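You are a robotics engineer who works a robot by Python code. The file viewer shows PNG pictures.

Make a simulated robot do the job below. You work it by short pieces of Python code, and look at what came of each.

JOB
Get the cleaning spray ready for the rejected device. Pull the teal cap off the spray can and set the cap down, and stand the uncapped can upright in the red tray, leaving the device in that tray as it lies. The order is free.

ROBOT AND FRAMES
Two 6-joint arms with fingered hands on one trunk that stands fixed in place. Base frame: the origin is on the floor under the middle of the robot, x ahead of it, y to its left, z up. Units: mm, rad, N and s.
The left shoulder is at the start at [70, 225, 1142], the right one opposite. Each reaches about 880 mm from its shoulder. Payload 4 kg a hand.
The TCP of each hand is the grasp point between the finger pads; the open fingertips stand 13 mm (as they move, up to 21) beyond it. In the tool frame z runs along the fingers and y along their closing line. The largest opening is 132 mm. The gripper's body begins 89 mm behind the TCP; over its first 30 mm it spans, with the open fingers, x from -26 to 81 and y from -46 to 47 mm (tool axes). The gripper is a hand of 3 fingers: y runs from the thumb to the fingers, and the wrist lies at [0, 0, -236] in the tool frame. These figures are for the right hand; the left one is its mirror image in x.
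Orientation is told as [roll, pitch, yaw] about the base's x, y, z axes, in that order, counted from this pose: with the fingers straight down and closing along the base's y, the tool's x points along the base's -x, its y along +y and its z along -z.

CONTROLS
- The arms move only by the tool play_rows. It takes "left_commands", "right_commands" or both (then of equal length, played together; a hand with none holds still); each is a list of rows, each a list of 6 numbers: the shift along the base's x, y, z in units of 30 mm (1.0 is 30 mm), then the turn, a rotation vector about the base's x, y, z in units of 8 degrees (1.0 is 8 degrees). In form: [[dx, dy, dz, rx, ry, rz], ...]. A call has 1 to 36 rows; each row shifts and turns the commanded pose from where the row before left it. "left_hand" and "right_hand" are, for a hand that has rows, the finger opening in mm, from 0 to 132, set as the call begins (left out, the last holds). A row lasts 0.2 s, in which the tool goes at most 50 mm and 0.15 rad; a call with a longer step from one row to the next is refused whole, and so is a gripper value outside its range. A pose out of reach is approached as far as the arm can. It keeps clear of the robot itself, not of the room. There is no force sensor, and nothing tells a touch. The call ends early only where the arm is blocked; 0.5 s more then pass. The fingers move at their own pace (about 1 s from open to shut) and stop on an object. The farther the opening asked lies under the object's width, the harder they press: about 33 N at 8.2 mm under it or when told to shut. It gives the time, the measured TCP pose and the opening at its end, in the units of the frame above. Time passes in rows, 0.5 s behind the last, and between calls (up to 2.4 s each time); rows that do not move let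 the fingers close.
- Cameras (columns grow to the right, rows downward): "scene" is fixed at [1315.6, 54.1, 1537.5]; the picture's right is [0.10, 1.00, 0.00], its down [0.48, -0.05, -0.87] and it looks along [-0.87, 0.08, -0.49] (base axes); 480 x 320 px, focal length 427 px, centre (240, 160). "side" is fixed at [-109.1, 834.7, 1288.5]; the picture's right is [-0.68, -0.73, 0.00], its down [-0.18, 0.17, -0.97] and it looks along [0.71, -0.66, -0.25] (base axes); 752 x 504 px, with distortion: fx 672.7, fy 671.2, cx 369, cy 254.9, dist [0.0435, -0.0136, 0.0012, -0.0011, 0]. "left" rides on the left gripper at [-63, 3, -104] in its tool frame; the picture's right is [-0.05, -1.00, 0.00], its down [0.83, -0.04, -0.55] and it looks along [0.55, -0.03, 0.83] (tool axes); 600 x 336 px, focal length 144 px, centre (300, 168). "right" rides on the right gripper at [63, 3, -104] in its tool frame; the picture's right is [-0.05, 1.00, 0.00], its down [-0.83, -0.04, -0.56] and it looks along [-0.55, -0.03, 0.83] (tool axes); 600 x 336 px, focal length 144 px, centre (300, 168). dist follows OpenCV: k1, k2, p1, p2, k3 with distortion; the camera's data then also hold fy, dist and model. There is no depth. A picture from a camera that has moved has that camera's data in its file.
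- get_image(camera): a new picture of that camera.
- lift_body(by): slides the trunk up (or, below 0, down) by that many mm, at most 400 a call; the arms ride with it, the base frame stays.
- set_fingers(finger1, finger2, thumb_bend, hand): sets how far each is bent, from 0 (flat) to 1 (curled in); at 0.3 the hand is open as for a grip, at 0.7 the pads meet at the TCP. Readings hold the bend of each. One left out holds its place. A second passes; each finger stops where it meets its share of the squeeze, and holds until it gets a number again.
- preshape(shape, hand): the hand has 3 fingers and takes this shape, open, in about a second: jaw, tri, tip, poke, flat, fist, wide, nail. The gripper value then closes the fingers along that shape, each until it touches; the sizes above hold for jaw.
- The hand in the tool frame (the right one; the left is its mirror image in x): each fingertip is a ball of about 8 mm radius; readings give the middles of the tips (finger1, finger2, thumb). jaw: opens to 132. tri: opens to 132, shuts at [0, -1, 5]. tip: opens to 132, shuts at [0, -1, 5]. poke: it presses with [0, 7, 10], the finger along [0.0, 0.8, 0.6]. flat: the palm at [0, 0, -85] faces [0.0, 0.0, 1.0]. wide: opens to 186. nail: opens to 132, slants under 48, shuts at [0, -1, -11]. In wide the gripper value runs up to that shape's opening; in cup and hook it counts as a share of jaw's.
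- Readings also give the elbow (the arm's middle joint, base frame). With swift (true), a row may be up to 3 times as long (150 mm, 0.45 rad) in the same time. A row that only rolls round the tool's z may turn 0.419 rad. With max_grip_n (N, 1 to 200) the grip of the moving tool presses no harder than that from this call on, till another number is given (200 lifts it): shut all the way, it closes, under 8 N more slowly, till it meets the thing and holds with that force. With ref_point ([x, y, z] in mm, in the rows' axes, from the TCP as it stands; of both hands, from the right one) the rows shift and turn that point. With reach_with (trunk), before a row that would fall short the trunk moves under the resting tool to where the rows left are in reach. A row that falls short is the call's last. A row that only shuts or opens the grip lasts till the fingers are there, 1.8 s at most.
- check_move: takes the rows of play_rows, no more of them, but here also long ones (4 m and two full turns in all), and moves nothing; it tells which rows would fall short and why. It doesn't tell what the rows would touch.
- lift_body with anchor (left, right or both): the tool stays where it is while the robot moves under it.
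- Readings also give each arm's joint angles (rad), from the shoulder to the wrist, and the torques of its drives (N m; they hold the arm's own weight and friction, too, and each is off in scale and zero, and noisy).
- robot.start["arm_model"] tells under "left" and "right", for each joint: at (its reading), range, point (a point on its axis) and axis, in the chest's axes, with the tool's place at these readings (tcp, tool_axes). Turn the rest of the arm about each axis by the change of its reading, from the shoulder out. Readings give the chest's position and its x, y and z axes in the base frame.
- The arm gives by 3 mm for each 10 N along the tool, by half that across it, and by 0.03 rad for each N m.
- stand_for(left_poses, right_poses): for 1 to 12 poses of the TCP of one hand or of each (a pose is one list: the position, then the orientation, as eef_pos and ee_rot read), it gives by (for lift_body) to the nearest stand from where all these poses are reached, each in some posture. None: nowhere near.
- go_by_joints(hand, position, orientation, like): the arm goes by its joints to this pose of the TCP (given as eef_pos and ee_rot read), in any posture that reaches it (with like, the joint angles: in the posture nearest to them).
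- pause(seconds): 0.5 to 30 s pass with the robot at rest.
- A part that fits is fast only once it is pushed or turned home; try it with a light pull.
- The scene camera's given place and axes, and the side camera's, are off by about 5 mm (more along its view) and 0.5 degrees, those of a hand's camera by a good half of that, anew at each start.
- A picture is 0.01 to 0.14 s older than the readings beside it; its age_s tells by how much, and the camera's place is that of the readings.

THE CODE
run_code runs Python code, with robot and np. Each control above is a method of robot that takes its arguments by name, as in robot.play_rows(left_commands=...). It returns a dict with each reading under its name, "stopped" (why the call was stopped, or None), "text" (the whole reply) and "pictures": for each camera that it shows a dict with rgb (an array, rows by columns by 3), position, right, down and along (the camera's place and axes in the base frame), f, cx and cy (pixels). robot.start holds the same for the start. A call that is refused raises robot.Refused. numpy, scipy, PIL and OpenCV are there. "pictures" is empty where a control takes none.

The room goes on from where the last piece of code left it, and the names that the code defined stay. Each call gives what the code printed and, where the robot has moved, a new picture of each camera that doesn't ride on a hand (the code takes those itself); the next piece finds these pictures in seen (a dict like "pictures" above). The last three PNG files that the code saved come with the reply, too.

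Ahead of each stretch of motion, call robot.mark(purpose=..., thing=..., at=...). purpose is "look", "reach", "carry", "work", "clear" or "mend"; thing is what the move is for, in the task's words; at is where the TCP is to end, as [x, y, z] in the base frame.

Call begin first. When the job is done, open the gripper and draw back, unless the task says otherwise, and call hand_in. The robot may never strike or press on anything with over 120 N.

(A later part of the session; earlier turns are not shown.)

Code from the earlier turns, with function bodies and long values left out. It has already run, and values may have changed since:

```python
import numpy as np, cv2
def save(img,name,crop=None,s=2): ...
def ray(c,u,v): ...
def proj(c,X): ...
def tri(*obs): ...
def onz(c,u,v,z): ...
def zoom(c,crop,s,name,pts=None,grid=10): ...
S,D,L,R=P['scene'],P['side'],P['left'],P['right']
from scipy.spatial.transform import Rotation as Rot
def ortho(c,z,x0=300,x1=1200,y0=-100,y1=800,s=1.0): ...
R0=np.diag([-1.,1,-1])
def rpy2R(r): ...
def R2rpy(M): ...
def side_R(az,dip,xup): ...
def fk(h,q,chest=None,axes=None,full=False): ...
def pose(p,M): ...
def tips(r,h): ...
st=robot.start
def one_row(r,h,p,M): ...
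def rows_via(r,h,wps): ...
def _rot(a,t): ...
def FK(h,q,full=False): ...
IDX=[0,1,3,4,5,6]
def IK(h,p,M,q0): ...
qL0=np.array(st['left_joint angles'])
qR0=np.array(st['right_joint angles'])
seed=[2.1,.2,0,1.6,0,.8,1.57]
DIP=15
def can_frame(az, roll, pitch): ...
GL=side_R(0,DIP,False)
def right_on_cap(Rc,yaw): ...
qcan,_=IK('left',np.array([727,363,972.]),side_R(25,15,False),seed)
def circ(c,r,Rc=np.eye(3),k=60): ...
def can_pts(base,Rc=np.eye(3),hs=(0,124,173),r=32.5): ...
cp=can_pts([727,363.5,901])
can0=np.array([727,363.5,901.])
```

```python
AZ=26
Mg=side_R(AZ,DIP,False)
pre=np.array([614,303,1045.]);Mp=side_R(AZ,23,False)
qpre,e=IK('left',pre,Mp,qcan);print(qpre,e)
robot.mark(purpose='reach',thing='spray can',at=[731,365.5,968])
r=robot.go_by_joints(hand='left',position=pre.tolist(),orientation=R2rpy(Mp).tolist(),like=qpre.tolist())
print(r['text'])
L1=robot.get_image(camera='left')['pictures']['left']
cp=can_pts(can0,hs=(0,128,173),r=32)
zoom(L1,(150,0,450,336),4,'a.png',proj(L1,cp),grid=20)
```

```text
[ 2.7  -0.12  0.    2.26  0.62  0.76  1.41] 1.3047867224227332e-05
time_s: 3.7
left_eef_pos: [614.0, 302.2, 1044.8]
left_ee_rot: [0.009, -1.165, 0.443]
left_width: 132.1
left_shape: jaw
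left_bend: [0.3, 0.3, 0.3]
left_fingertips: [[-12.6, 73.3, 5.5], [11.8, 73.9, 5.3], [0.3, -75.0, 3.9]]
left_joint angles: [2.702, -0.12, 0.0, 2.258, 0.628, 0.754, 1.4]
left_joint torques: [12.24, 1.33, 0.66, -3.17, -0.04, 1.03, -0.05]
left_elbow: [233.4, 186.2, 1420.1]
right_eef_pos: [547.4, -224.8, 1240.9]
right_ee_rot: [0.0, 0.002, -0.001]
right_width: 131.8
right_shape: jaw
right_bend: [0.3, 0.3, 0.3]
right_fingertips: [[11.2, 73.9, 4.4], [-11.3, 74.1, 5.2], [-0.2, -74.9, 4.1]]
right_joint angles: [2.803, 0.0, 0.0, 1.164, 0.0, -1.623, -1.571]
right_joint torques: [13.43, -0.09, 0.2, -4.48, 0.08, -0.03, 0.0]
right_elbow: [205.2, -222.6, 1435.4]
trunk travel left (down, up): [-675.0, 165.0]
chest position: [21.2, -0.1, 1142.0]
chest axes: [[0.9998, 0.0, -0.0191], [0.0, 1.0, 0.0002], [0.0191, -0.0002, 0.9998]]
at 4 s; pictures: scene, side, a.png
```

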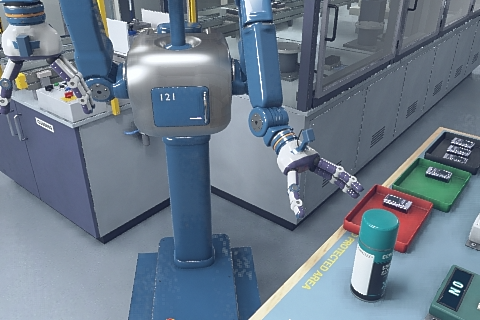

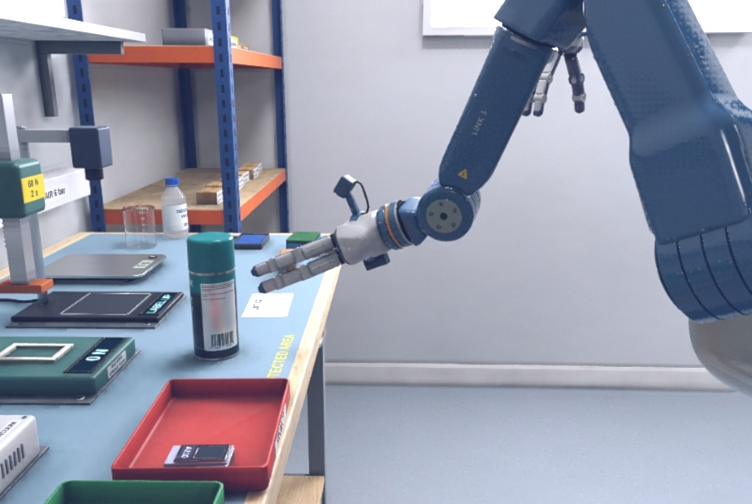

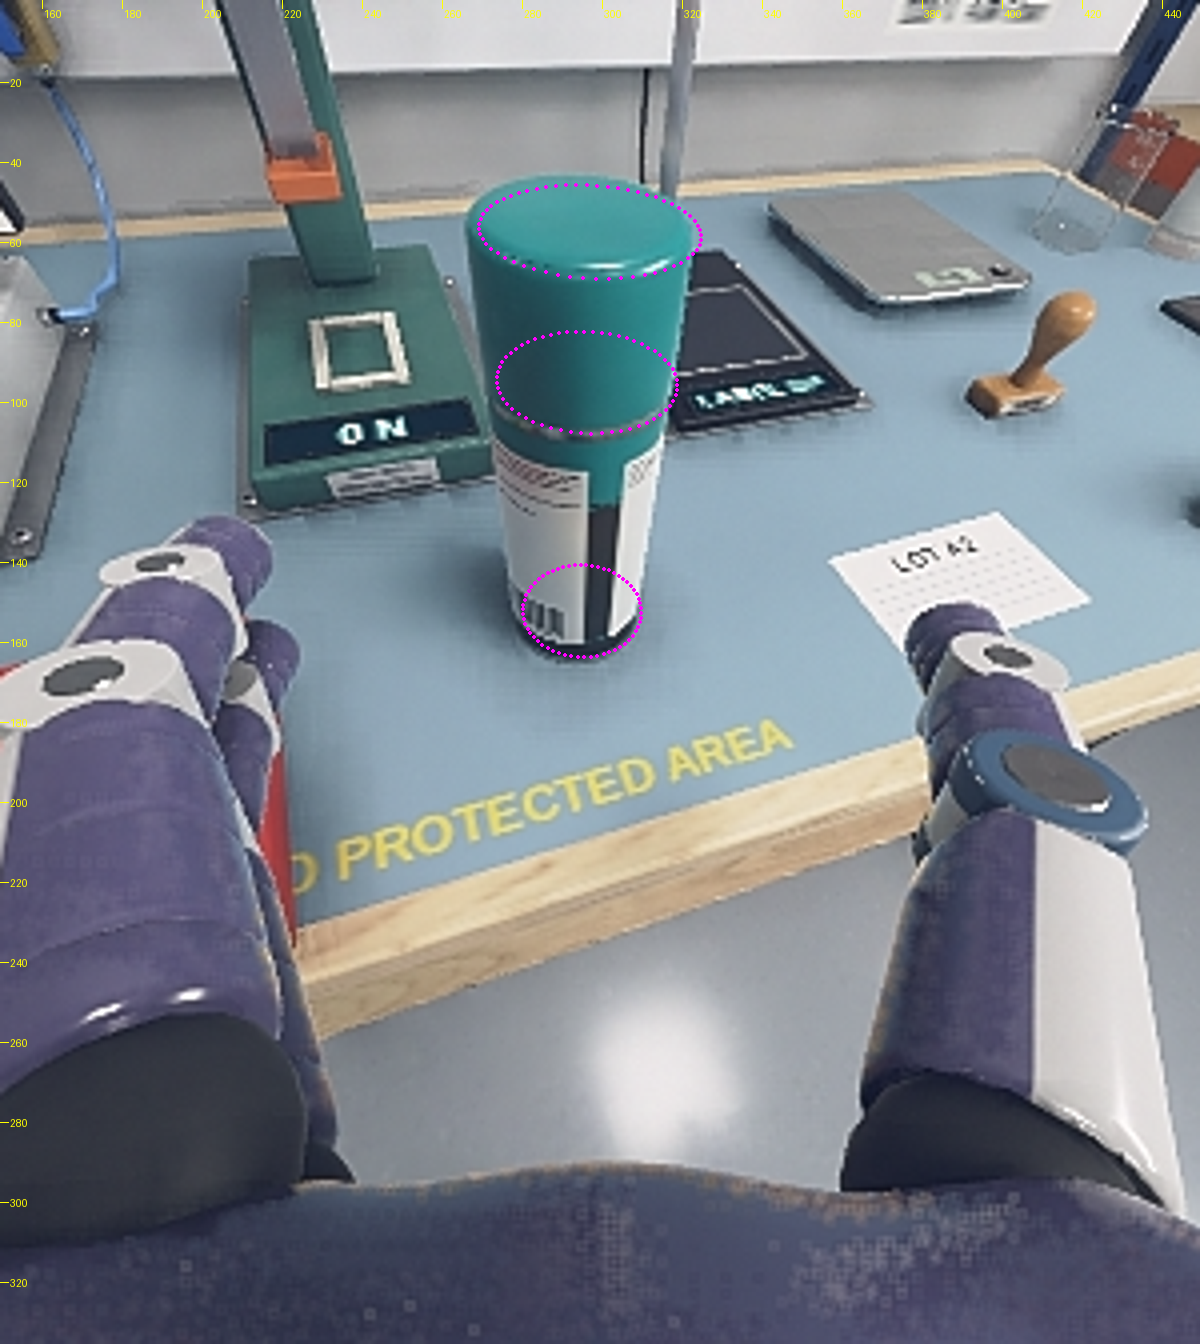

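```python
from scipy.special import comb
CMD={'left':(pre.copy(),Mp.copy()),'right':(np.array(st['right_eef_pos']),R0.copy())}
def ease(s): return s*s*(3-2*s)*0.75+0.25*s
def bez(pts,s):
    pts=np.array(pts,float);k=len(pts)-1
    return sum(comb(k,i)*s**i*(1-s)**(k-i)*pts[i] for i in range(k+1))
def slerp(A,B,s): return Rot.from_rotvec(Rot.from_matrix(B@A.T).as_rotvec()*s).as_matrix()@A
def curve(start,ctrl,M1,N,r0=0.,r1=1.):
    p0,M0=start;out=[]
    for i in range(1,N+1):
        s=ease(i/N);u=np.clip((s-r0)/(r1-r0),0,1)
        out.append((bez([p0]+list(ctrl),s),slerp(M0,M1,u)))
    return out
def to_rows(start,path):
    p0,M0=start;out=[]
    for p,M in path:
        out.append([float(x) for x in np.r_[(p-p0)/30,Rot.from_matrix(M@M0.T).as_rotvec()/np.radians(8)]]);p0,M0=p,M
    return out
def report(r):
    print('t',r['time_s'],'stopped',r['stopped'])
    for h in('left','right'):
        p=np.array(r[h+'_eef_pos']);M=rpy2R(r[h+'_ee_rot'])
        print(h,p,'err',p-CMD[h][0],np.degrees(Rot.from_matrix(M@CMD[h][1].T).as_rotvec()),'w',r[h+'_width'],'q',np.array(r[h+'_joint angles']),'\n   tips',r[h+'_fingertips'],'tq',r[h+'_joint torques'])
def mk(left=None,right=None):
    kw={}
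    for h,pa in(('left',left),('right',right)):
        if pa is not None:
            rows=to_rows(CMD[h],pa);a=np.array(rows)
            assert np.linalg.norm(a[:,:3],axis=1).max()*30<=50 and np.linalg.norm(a[:,3:],axis=1).max()*np.radians(8)<=0.15,(h,np.linalg.norm(a[:,:3],axis=1).max()*30,np.linalg.norm(a[:,3:],axis=1).max()*np.radians(8))
            kw[h+'_commands']=rows
    return kw
def check(left=None,right=None):
    print(robot.check_move(**mk(left,right))['text'])
def play(left=None,right=None,**kw):
    global last
    r=robot.play_rows(**mk(left,right),**kw)
    if left is not None: CMD['left']=left[-1]
    if right is not None: CMD['right']=right[-1]
    last=r;report(r)
    if r['stopped']: print(r['text'])
    return r
def hold(h,k=1): return [CMD[h]]*k
def img(c): return robot.get_image(camera=c)['pictures'][c]
can0=np.array([725.8,365,901.])
ah=np.array([np.cos(np.radians(AZ)),np.sin(np.radians(AZ)),0])
g=can0+[0,0,68]+ah*4
path=curve(CMD['left'],[g-Mg[:,2]*85,g],Mg,8,0,.8)
tx=robot.check_move(**mk(path))['text'];print(tx)
if 'short' not in tx:
    robot.mark(purpose='reach',thing='spray can',at=g.round(1).tolist())
    play(path,left_hand=112)
    L2=img('left');zoom(L2,(100,0,500,336),3,'a.png',proj(L2,np.vstack([can_pts(can0,hs=(0,128),r=32),tips(last,'left')])),grid=20)
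```

```text
every row is in reach
left fingertips at the last pose, as now bent (base frame): [[704.0, 437.0, 979.0], [699.0, 434.0, 956.0], [766.0, 301.0, 968.0]]
t 5.7 stopped None
left [729.9 366.5 967.4] err [ 0.5  -0.25 -1.6 ] [ 0.1   0.11 -0.01] w 110.6 q [2.23 0.15 0.   1.78 0.43 0.95 1.31] 
   tips [[-12.1, 64.7, 5.0], [12.4, 63.8, 5.6], [0.4, -64.3, 3.8]] tq [17.92, -2.31, 0.4, -3.08, 0.02, 0.89, 0.07]
right [ 547.5 -224.6 1240.9] err [-0.2  0.3 -0.5] [ 0.    0.11 -0.06] w 131.8 q [ 2.81  0.    0.    1.17  0.   -1.62 -1.57] 
   tips [[11.2, 73.9, 4.4], [-11.3, 74.1, 5.2], [-0.2, -74.9, 4.1]] tq [13.04, -0.21, 0.25, -4.73, 0.07, -0.12, 0.06]
at 6 s; pictures: scene, side, a.png
```

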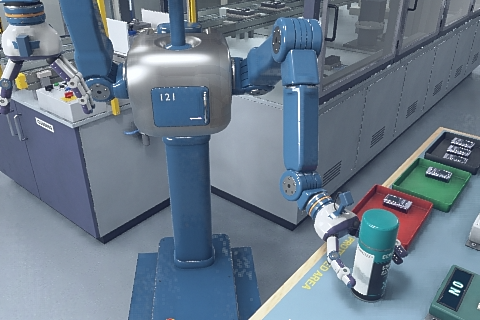

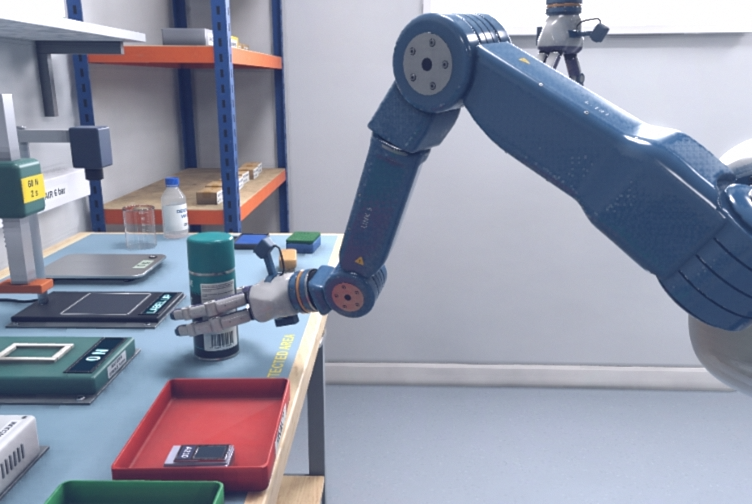

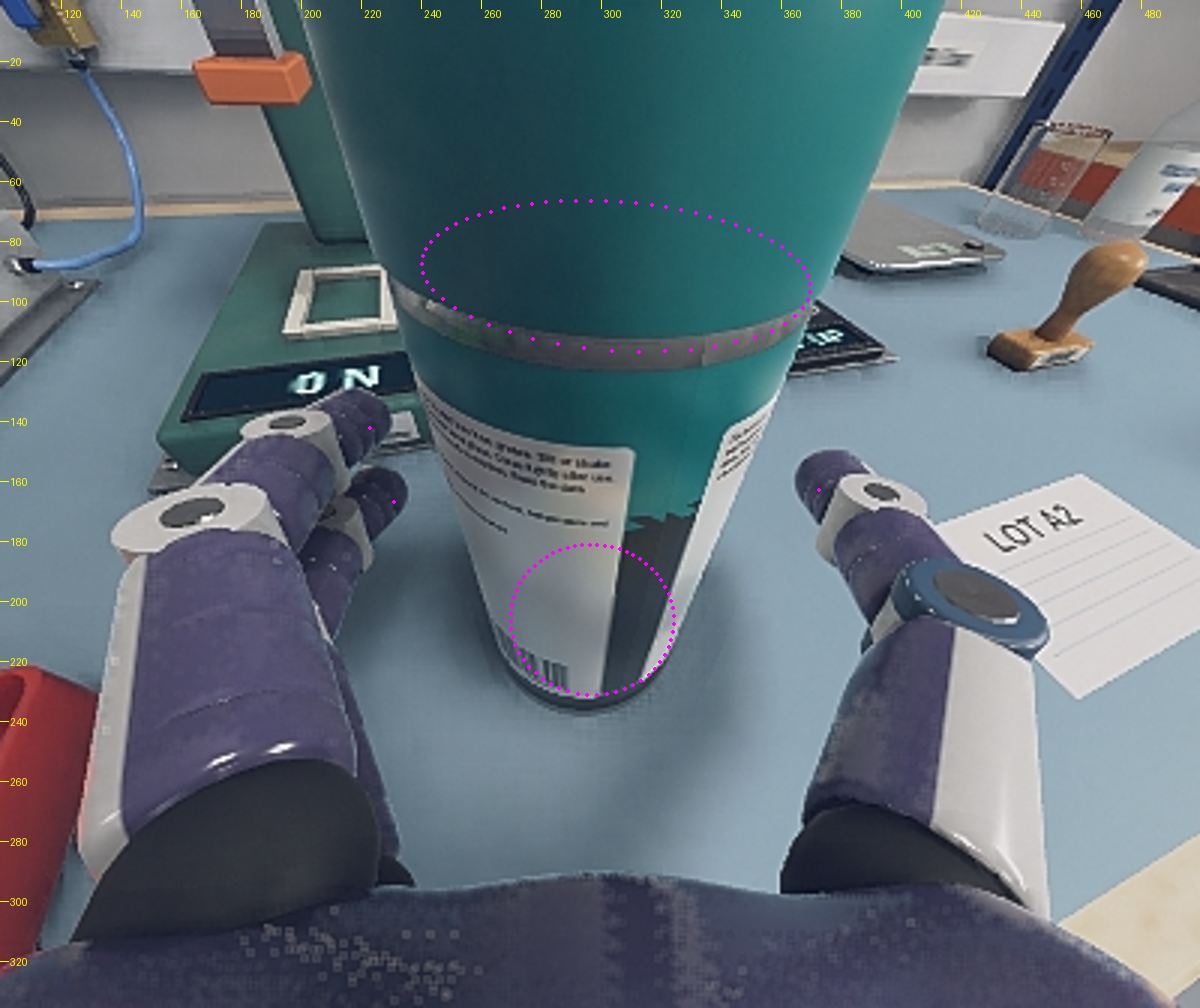

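```python
play(hold('left',1),left_hand=0)
gL=last
L3=img('left');zoom(L3,(100,0,500,336),3,'a.png',proj(L3,np.vstack([can_pts(can0,hs=(0,128),r=32),tips(last,'left')])),grid=20)
D3=img('side');zoom(D3,(160,220,300,370),7,'b.png',proj(D3,can_pts(can0,hs=(0,128,173),r=32)))
print(last['left_bend'])
```

```text
t 9.7 stopped None
left [730.8 365.9 968.4] err [ 1.4  -0.85 -0.6 ] [ 0.1   0.11 -0.01] w 54.2 q [2.23 0.15 0.   1.79 0.43 0.95 1.31] 
   tips [[-12.3, 34.7, 5.9], [12.3, 38.4, 5.1], [-0.2, -32.8, 3.6]] tq [18.55, -1.06, 0.43, -3.92, -0.04, 1.41, 0.03]
right [ 547.7 -225.  1241.4] err [ 0.  -0.1  0. ] [ 0.    0.11 -0.06] w 131.8 q [ 2.8   0.    0.    1.17  0.   -1.62 -1.57] 
   tips [[11.2, 73.9, 4.4], [-11.3, 74.1, 5.2], [-0.2, -74.9, 4.1]] tq [13.67, -0.32, 0.12, -4.7, 0.04, -0.05, 0.08]
[0.54, 0.52, 0.54]
at 10 s; pictures: scene, side, a.png, b.png
```

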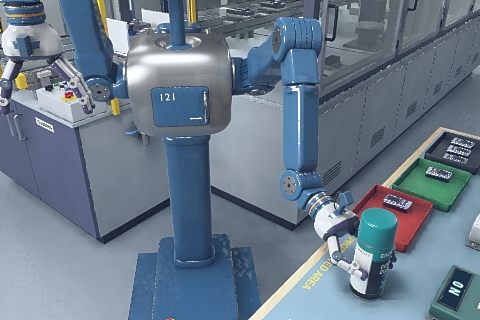

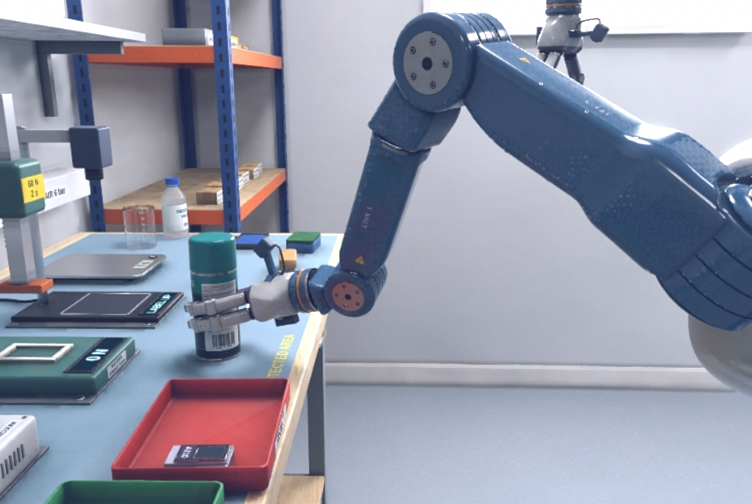

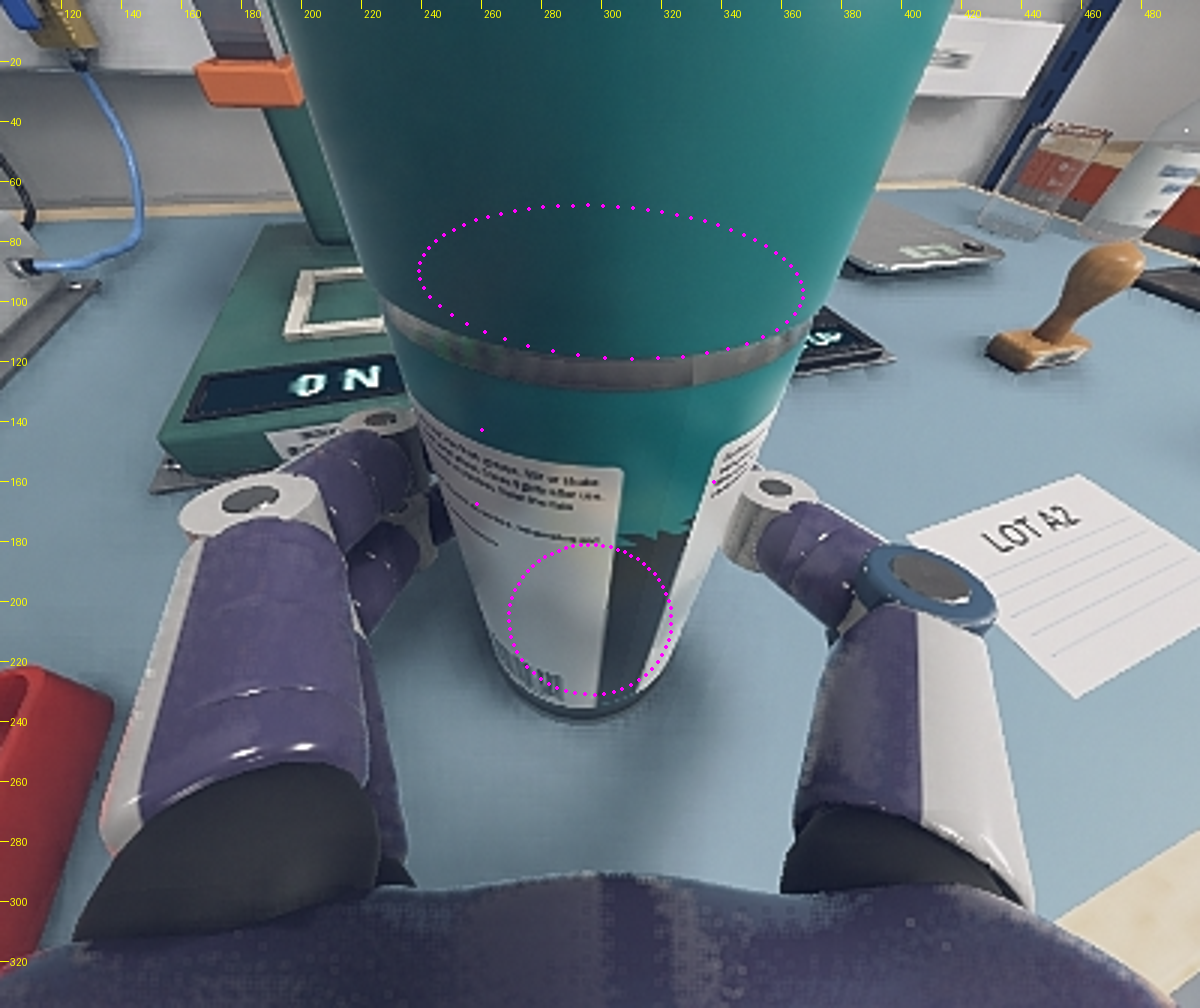

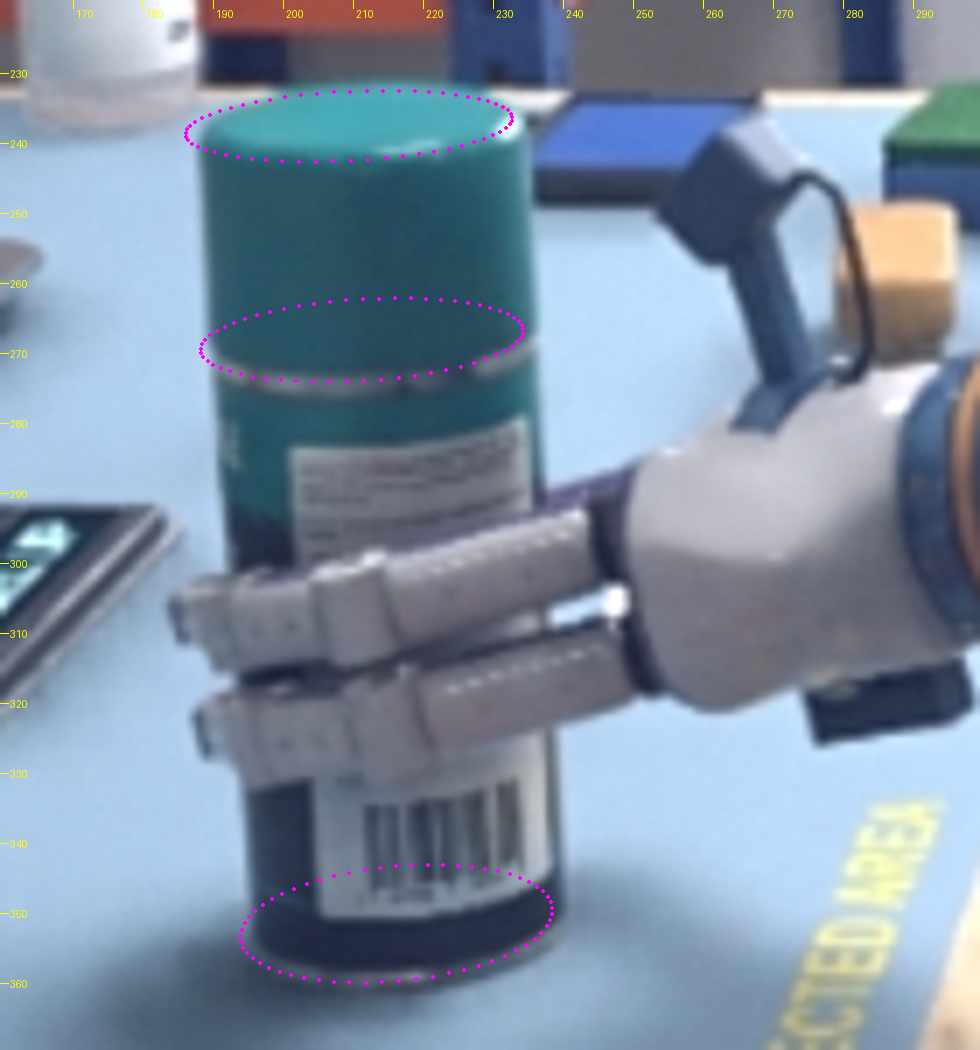

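```python
pL=np.array(gL['left_eef_pos']);ML=rpy2R(gL['left_ee_rot'])
canb=np.array([722.5,363.8,901.])
BT=ML.T@(canb-pL);RT=ML.T@can_frame(AZ,0,0)   # can in the left tool frame
print(BT,RT)
def can_of(p,M): return p+M@BT, M@RT
Rm=can_frame(-62,18,22);pm=np.array([690,-12,1030.]);Mm=Rm@GL
bm,Rc=can_of(pm,Mm);a=Rc[:,2]
HG=173-22
preR=bm+a*(HG+70);MR=right_on_cap(Rc,0)
N=20
p0=CMD['left'][0]
pathL=curve(CMD['left'],[p0+[-5,-3,95],[715,200,1040],pm],Mm,N,0.08,1)
pathR=curve(CMD['right'],[preR+a*60,preR],MR,N,0,.9)
def trace(h,path,q):
    q=np.array(q,float);out=[]
    for p,M in path:
        q,e=IK(h,p,M,q);out.append(q);
        if e>1: print('IKerr',e)
    return np.array(out)
qa=trace('left',pathL,last['left_joint angles']);qb=trace('right',pathR,last['right_joint angles'])
for i in range(N):
    b,Rc_=can_of(*pathL[i]);top=circ(b+Rc_[:,2]*173,32,Rc_);p,M=pathR[i]
    tp=np.array([p+M@np.array(v) for v in ([12,74,5],[-12,74,5],[0,-75,4])])
    print(pathL[i][0],qa[i][IDX],qb[i][IDX],'low',circ(b,32,Rc_)[:,2].min().round(),'gap',np.linalg.norm(top[:,None]-tp[None],axis=2).min().round())
check(pathL,pathR)
```

```text
[67.27  1.59  9.42] [[-0.26  0.   -0.97]
 [ 0.    1.    0.  ]
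 [ 0.97  0.   -0.26]]
[729.12 366.44 974.  ] [2.24 0.15 1.8  0.43 0.95 1.3 ] [ 2.79 -0.    1.15  0.01 -1.63 -1.55] low 907.0 gap 526.0
[728.68 365.33 981.37] [2.26 0.15 1.81 0.44 0.94 1.3 ] [ 2.76 -0.01  1.11  0.04 -1.64 -1.51] low 914.0 gap 515.0
[728.05 362.74 990.29] [2.29 0.14 1.82 0.45 0.93 1.29] [ 2.73 -0.02  1.06  0.06 -1.66 -1.45] low 923.0 gap 499.0
[727.24 357.94 999.91] [2.33 0.18 1.85 0.34 0.9  1.27] [ 2.68 -0.03  1.    0.09 -1.68 -1.39] low 932.0 gap 479.0
[ 726.21  350.22 1009.46] [2.37 0.23 1.88 0.23 0.87 1.24] [ 2.64 -0.03  0.94  0.13 -1.7  -1.32] low 941.0 gap 455.0
[ 724.95  339.03 1018.26] [2.41 0.27 1.91 0.11 0.83 1.22] [ 2.59 -0.04  0.87  0.17 -1.72 -1.23] low 949.0 gap 426.0
[ 723.44  324.01 1025.83] [ 2.45  0.31  1.92 -0.02  0.77  1.21] [ 2.54 -0.04  0.8   0.21 -1.74 -1.14] low 955.0 gap 394.0
[ 721.65  305.01 1031.85] [ 2.48  0.33  1.93 -0.15  0.71  1.22] [ 2.49 -0.05  0.74  0.25 -1.75 -1.04] low 961.0 gap 358.0
[ 719.57  282.14 1036.19] [ 2.51  0.33  1.93 -0.29  0.65  1.26] [ 2.45 -0.05  0.69  0.29 -1.75 -0.95] low 965.0 gap 321.0
[ 717.2   255.75 1038.88] [ 2.52  0.31  1.93 -0.45  0.6   1.34] [ 2.42 -0.06  0.65  0.33 -1.73 -0.85] low 967.0 gap 282.0
[ 714.54  226.42 1040.08] [ 2.53  0.27  1.91 -0.63  0.57  1.46] [ 2.39 -0.06  0.64  0.36 -1.71 -0.76] low 968.0 gap 244.0
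[ 711.64  194.9  1040.07] [ 2.53  0.21  1.89 -0.81  0.55  1.61] [ 2.39 -0.06  0.65  0.4  -1.67 -0.68] low 968.0 gap 206.0
[ 708.53  162.12 1039.17] [ 2.52  0.15  1.85 -0.98  0.56  1.76] [ 2.39 -0.06  0.68  0.43 -1.62 -0.61] low 967.0 gap 171.0
[ 705.29  129.1  1037.7 ] [ 2.51  0.08  1.82 -1.14  0.58  1.9 ] [ 2.4  -0.06  0.73  0.46 -1.57 -0.54] low 966.0 gap 141.0
[ 702.03   96.96 1035.98] [ 2.5   0.01  1.77 -1.26  0.62  2.03] [ 2.41 -0.06  0.78  0.49 -1.52 -0.49] low 964.0 gap 115.0
[ 698.86   66.8  1034.25] [ 2.48 -0.06  1.72 -1.36  0.65  2.13] [ 2.43 -0.06  0.83  0.51 -1.47 -0.44] low 963.0 gap 95.0
[ 695.91   39.76 1032.71] [ 2.47 -0.12  1.67 -1.44  0.69  2.21] [ 2.44 -0.07  0.86  0.53 -1.43 -0.42] low 961.0 gap 80.0
[ 693.35   16.94 1031.46] [ 2.45 -0.16  1.62 -1.5   0.72  2.28] [ 2.43 -0.07  0.87  0.53 -1.42 -0.42] low 960.0 gap 68.0
[ 691.33   -0.64 1030.55] [ 2.44 -0.2   1.58 -1.55  0.74  2.33] [ 2.43 -0.07  0.87  0.53 -1.42 -0.42] low 960.0 gap 62.0
[ 690.  -12. 1030.] [ 2.43 -0.22  1.55 -1.58  0.76  2.36] [ 2.43 -0.08  0.88  0.53 -1.41 -0.43] low 959.0 gap 61.0
every row is in reach
left fingertips at the last pose, as now bent (base frame): [[724.0, -11.0, 1046.0], [726.0, 6.0, 1029.0], [662.0, -25.0, 1019.0]]
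right fingertips at the last pose, as now bent (base frame): [[732.0, -37.0, 1191.0], [742.0, -57.0, 1182.0], [603.0, -99.0, 1145.0]]
at 10 s; pictures: scene, side
```

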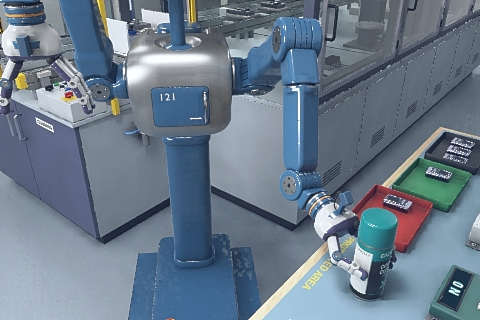

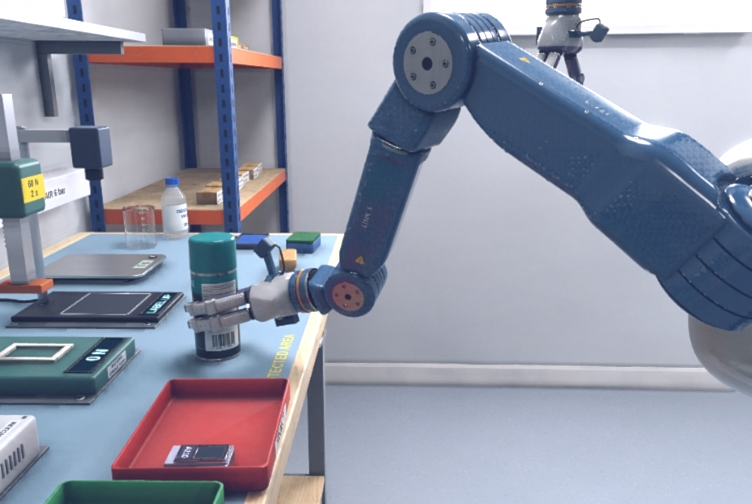

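```python
pm=np.array([685,0,1025.]);bm,Rc=can_of(pm,Mm);a=Rc[:,2]
preR=bm+a*(HG+65)
pathL=curve(CMD['left'],[p0+[-5,-3,95],[712,200,1035],pm],Mm,N,0.08,1)
pathR=curve(CMD['right'],[preR+a*35,preR],MR,N,0,.9)
tx=robot.check_move(**mk(pathL,pathR))['text'];print(tx)
if 'short' not in tx:
    robot.mark(purpose='carry',thing='spray can, to the other hand for pulling the cap',at=pm.tolist())
    play(pathL,pathR,right_hand=112)
    def cur(h): return np.array(last[h+'_eef_pos']),rpy2R(last[h+'_ee_rot'])
    b,Rc=can_of(*cur('left'));cp=can_pts(b,Rc,hs=(0,128,173),r=32)
    L4=img('left');R4=img('right');S4=img('scene');D4=img('side')
    zoom(L4,(100,0,500,336),3,'a.png',proj(L4,np.vstack([cp[:120],tips(last,'left')])),grid=20)
    zoom(R4,(150,30,450,290),4,'b.png',proj(R4,np.vstack([cp[60:],tips(last,'right')])),grid=20)
    zoom(S4,(90,90,270,280),6,'c.png',proj(S4,np.vstack([cp,tips(last,'right')])),grid=20)
```

```text
every row is in reach
left fingertips at the last pose, as now bent (base frame): [[719.0, 1.0, 1041.0], [721.0, 18.0, 1024.0], [657.0, -13.0, 1014.0]]
right fingertips at the last pose, as now bent (base frame): [[727.0, -23.0, 1181.0], [737.0, -43.0, 1172.0], [599.0, -85.0, 1135.0]]
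t 14.9 stopped None
left [ 683.9    0.3 1024.6] err [-1.1  0.3 -0.4] [-0.1   0.15 -0.09] w 24.7 q [ 2.44 -0.19  0.    1.59 -1.58  0.76  2.32] 
   tips [[-12.1, 11.5, 0.8], [12.4, 11.6, 1.3], [0.2, -12.2, -2.0]] tq [18.34, 3.62, 0.47, -5.66, 0.85, 0.59, -0.01]
right [ 665.3  -61.2 1160.6] err [-2.17 -0.61  0.78] [-0.19  0.36  0.13] w 111.1 q [ 2.45 -0.11  0.    0.94  0.56 -1.38 -0.43] 
   tips [[11.9, 63.4, 5.1], [-11.9, 63.6, 5.6], [0.1, -65.2, 4.4]] tq [16.96, 1.05, 0.07, -4.63, 0.51, 0.01, 0.11]
at 15 s; pictures: scene, side, a.png, b.png, c.png
```

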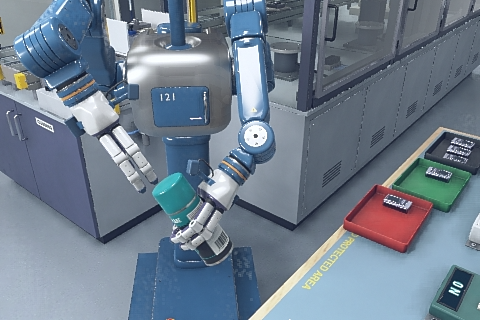

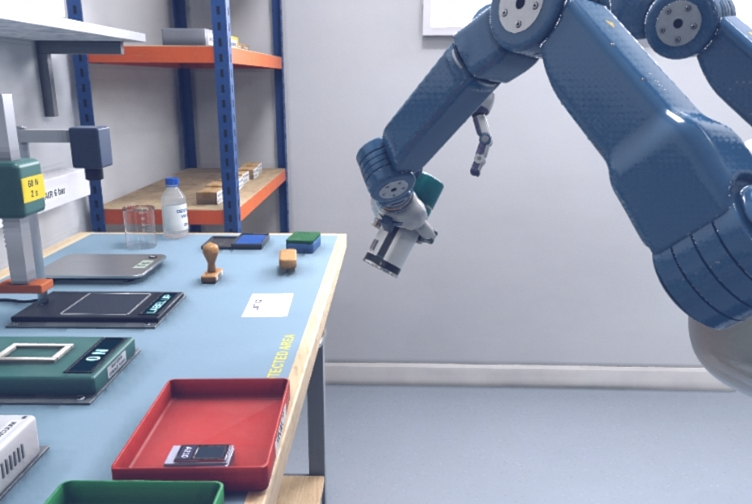

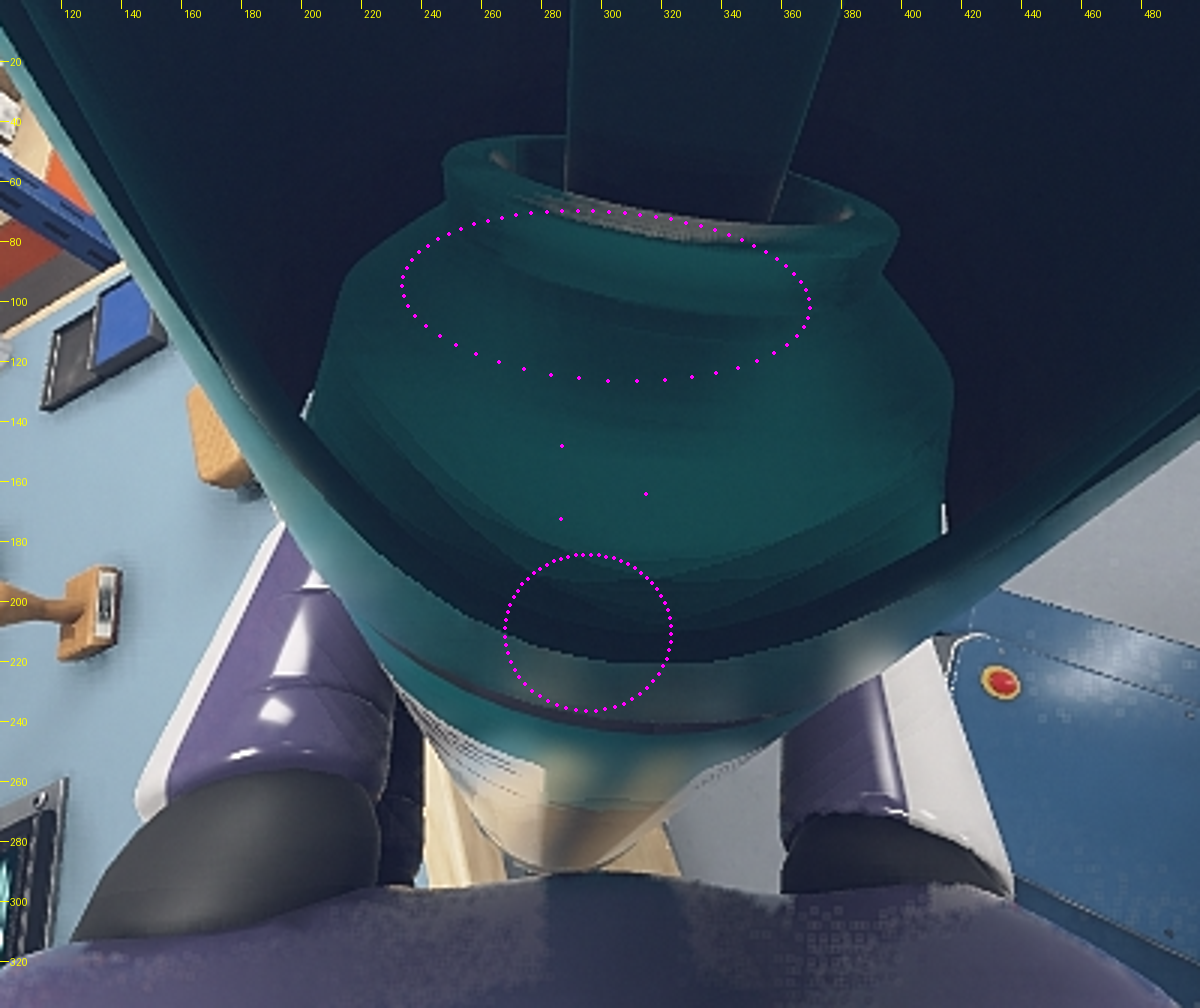

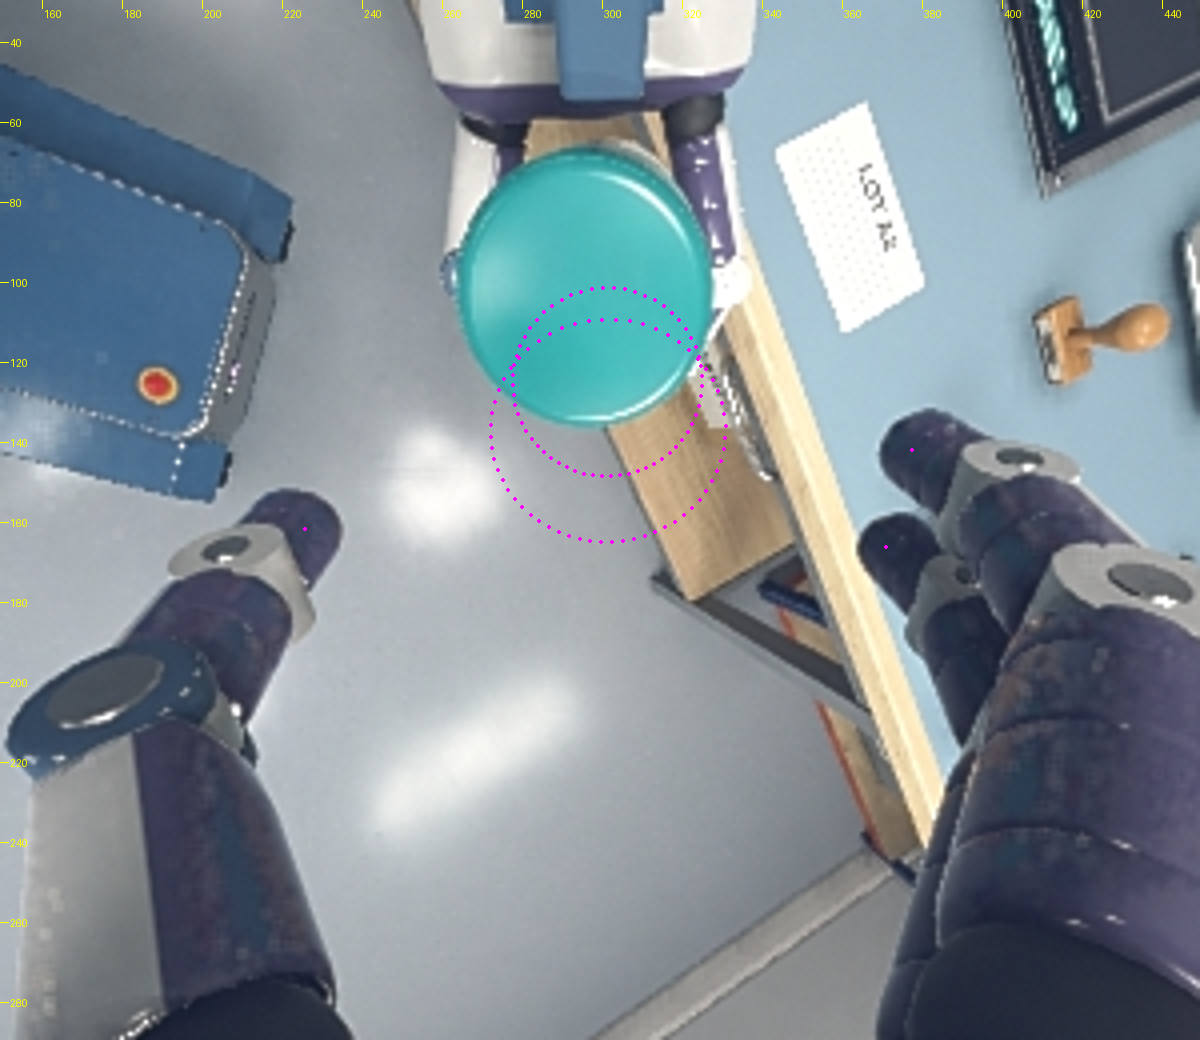

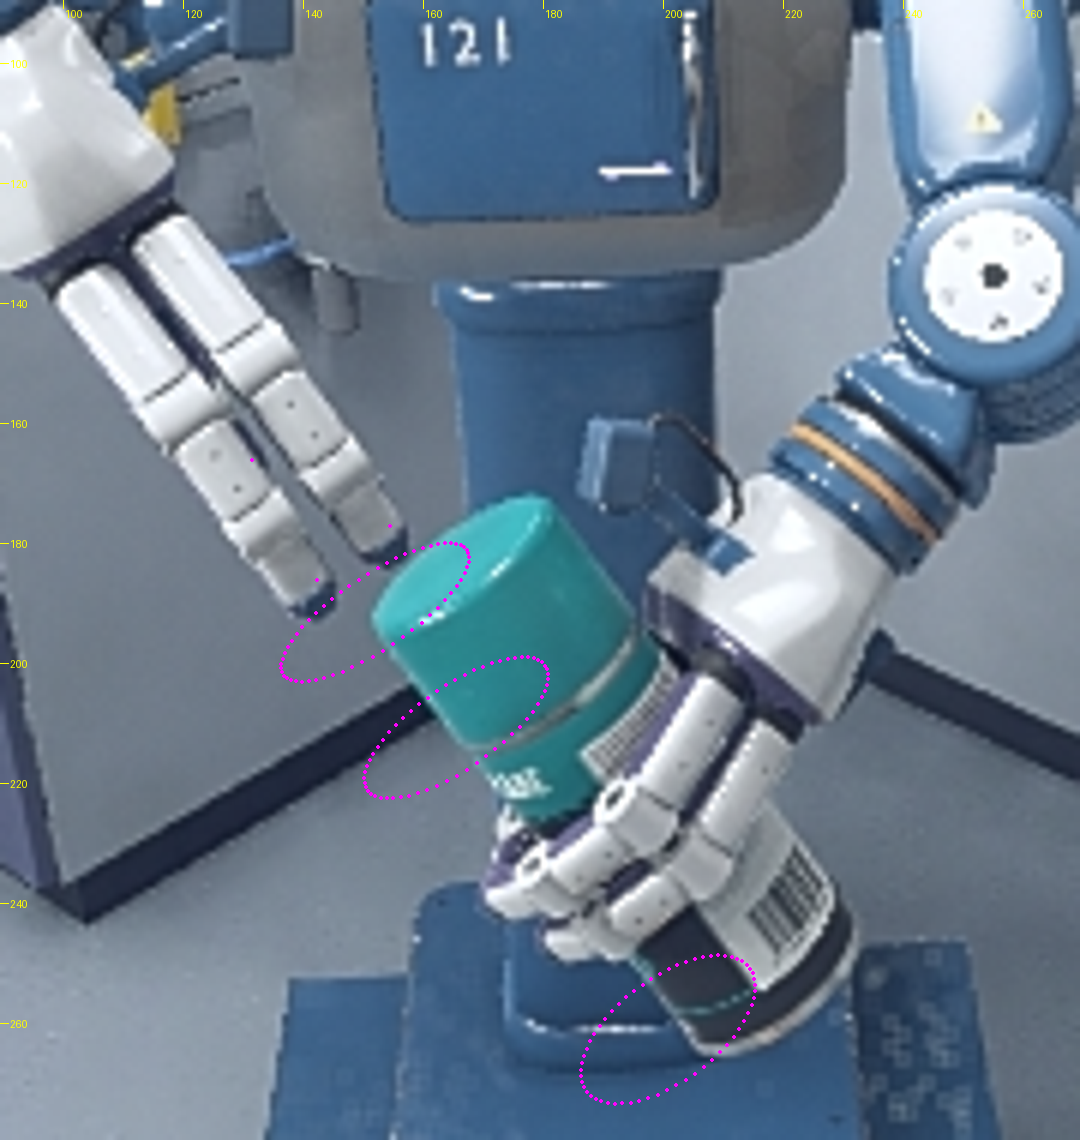

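```python
print(last['left_bend'])
zoom(D4,(340,150,460,290),8,'a.png')
zoom(S4,(140,160,245,275),10,'b.png')
zoom(R4,(245,20,350,150),9,'c.png')
```

```text
[0.7, 0.69, 0.64]
at 15 s; pictures: a.png, b.png, c.png
```

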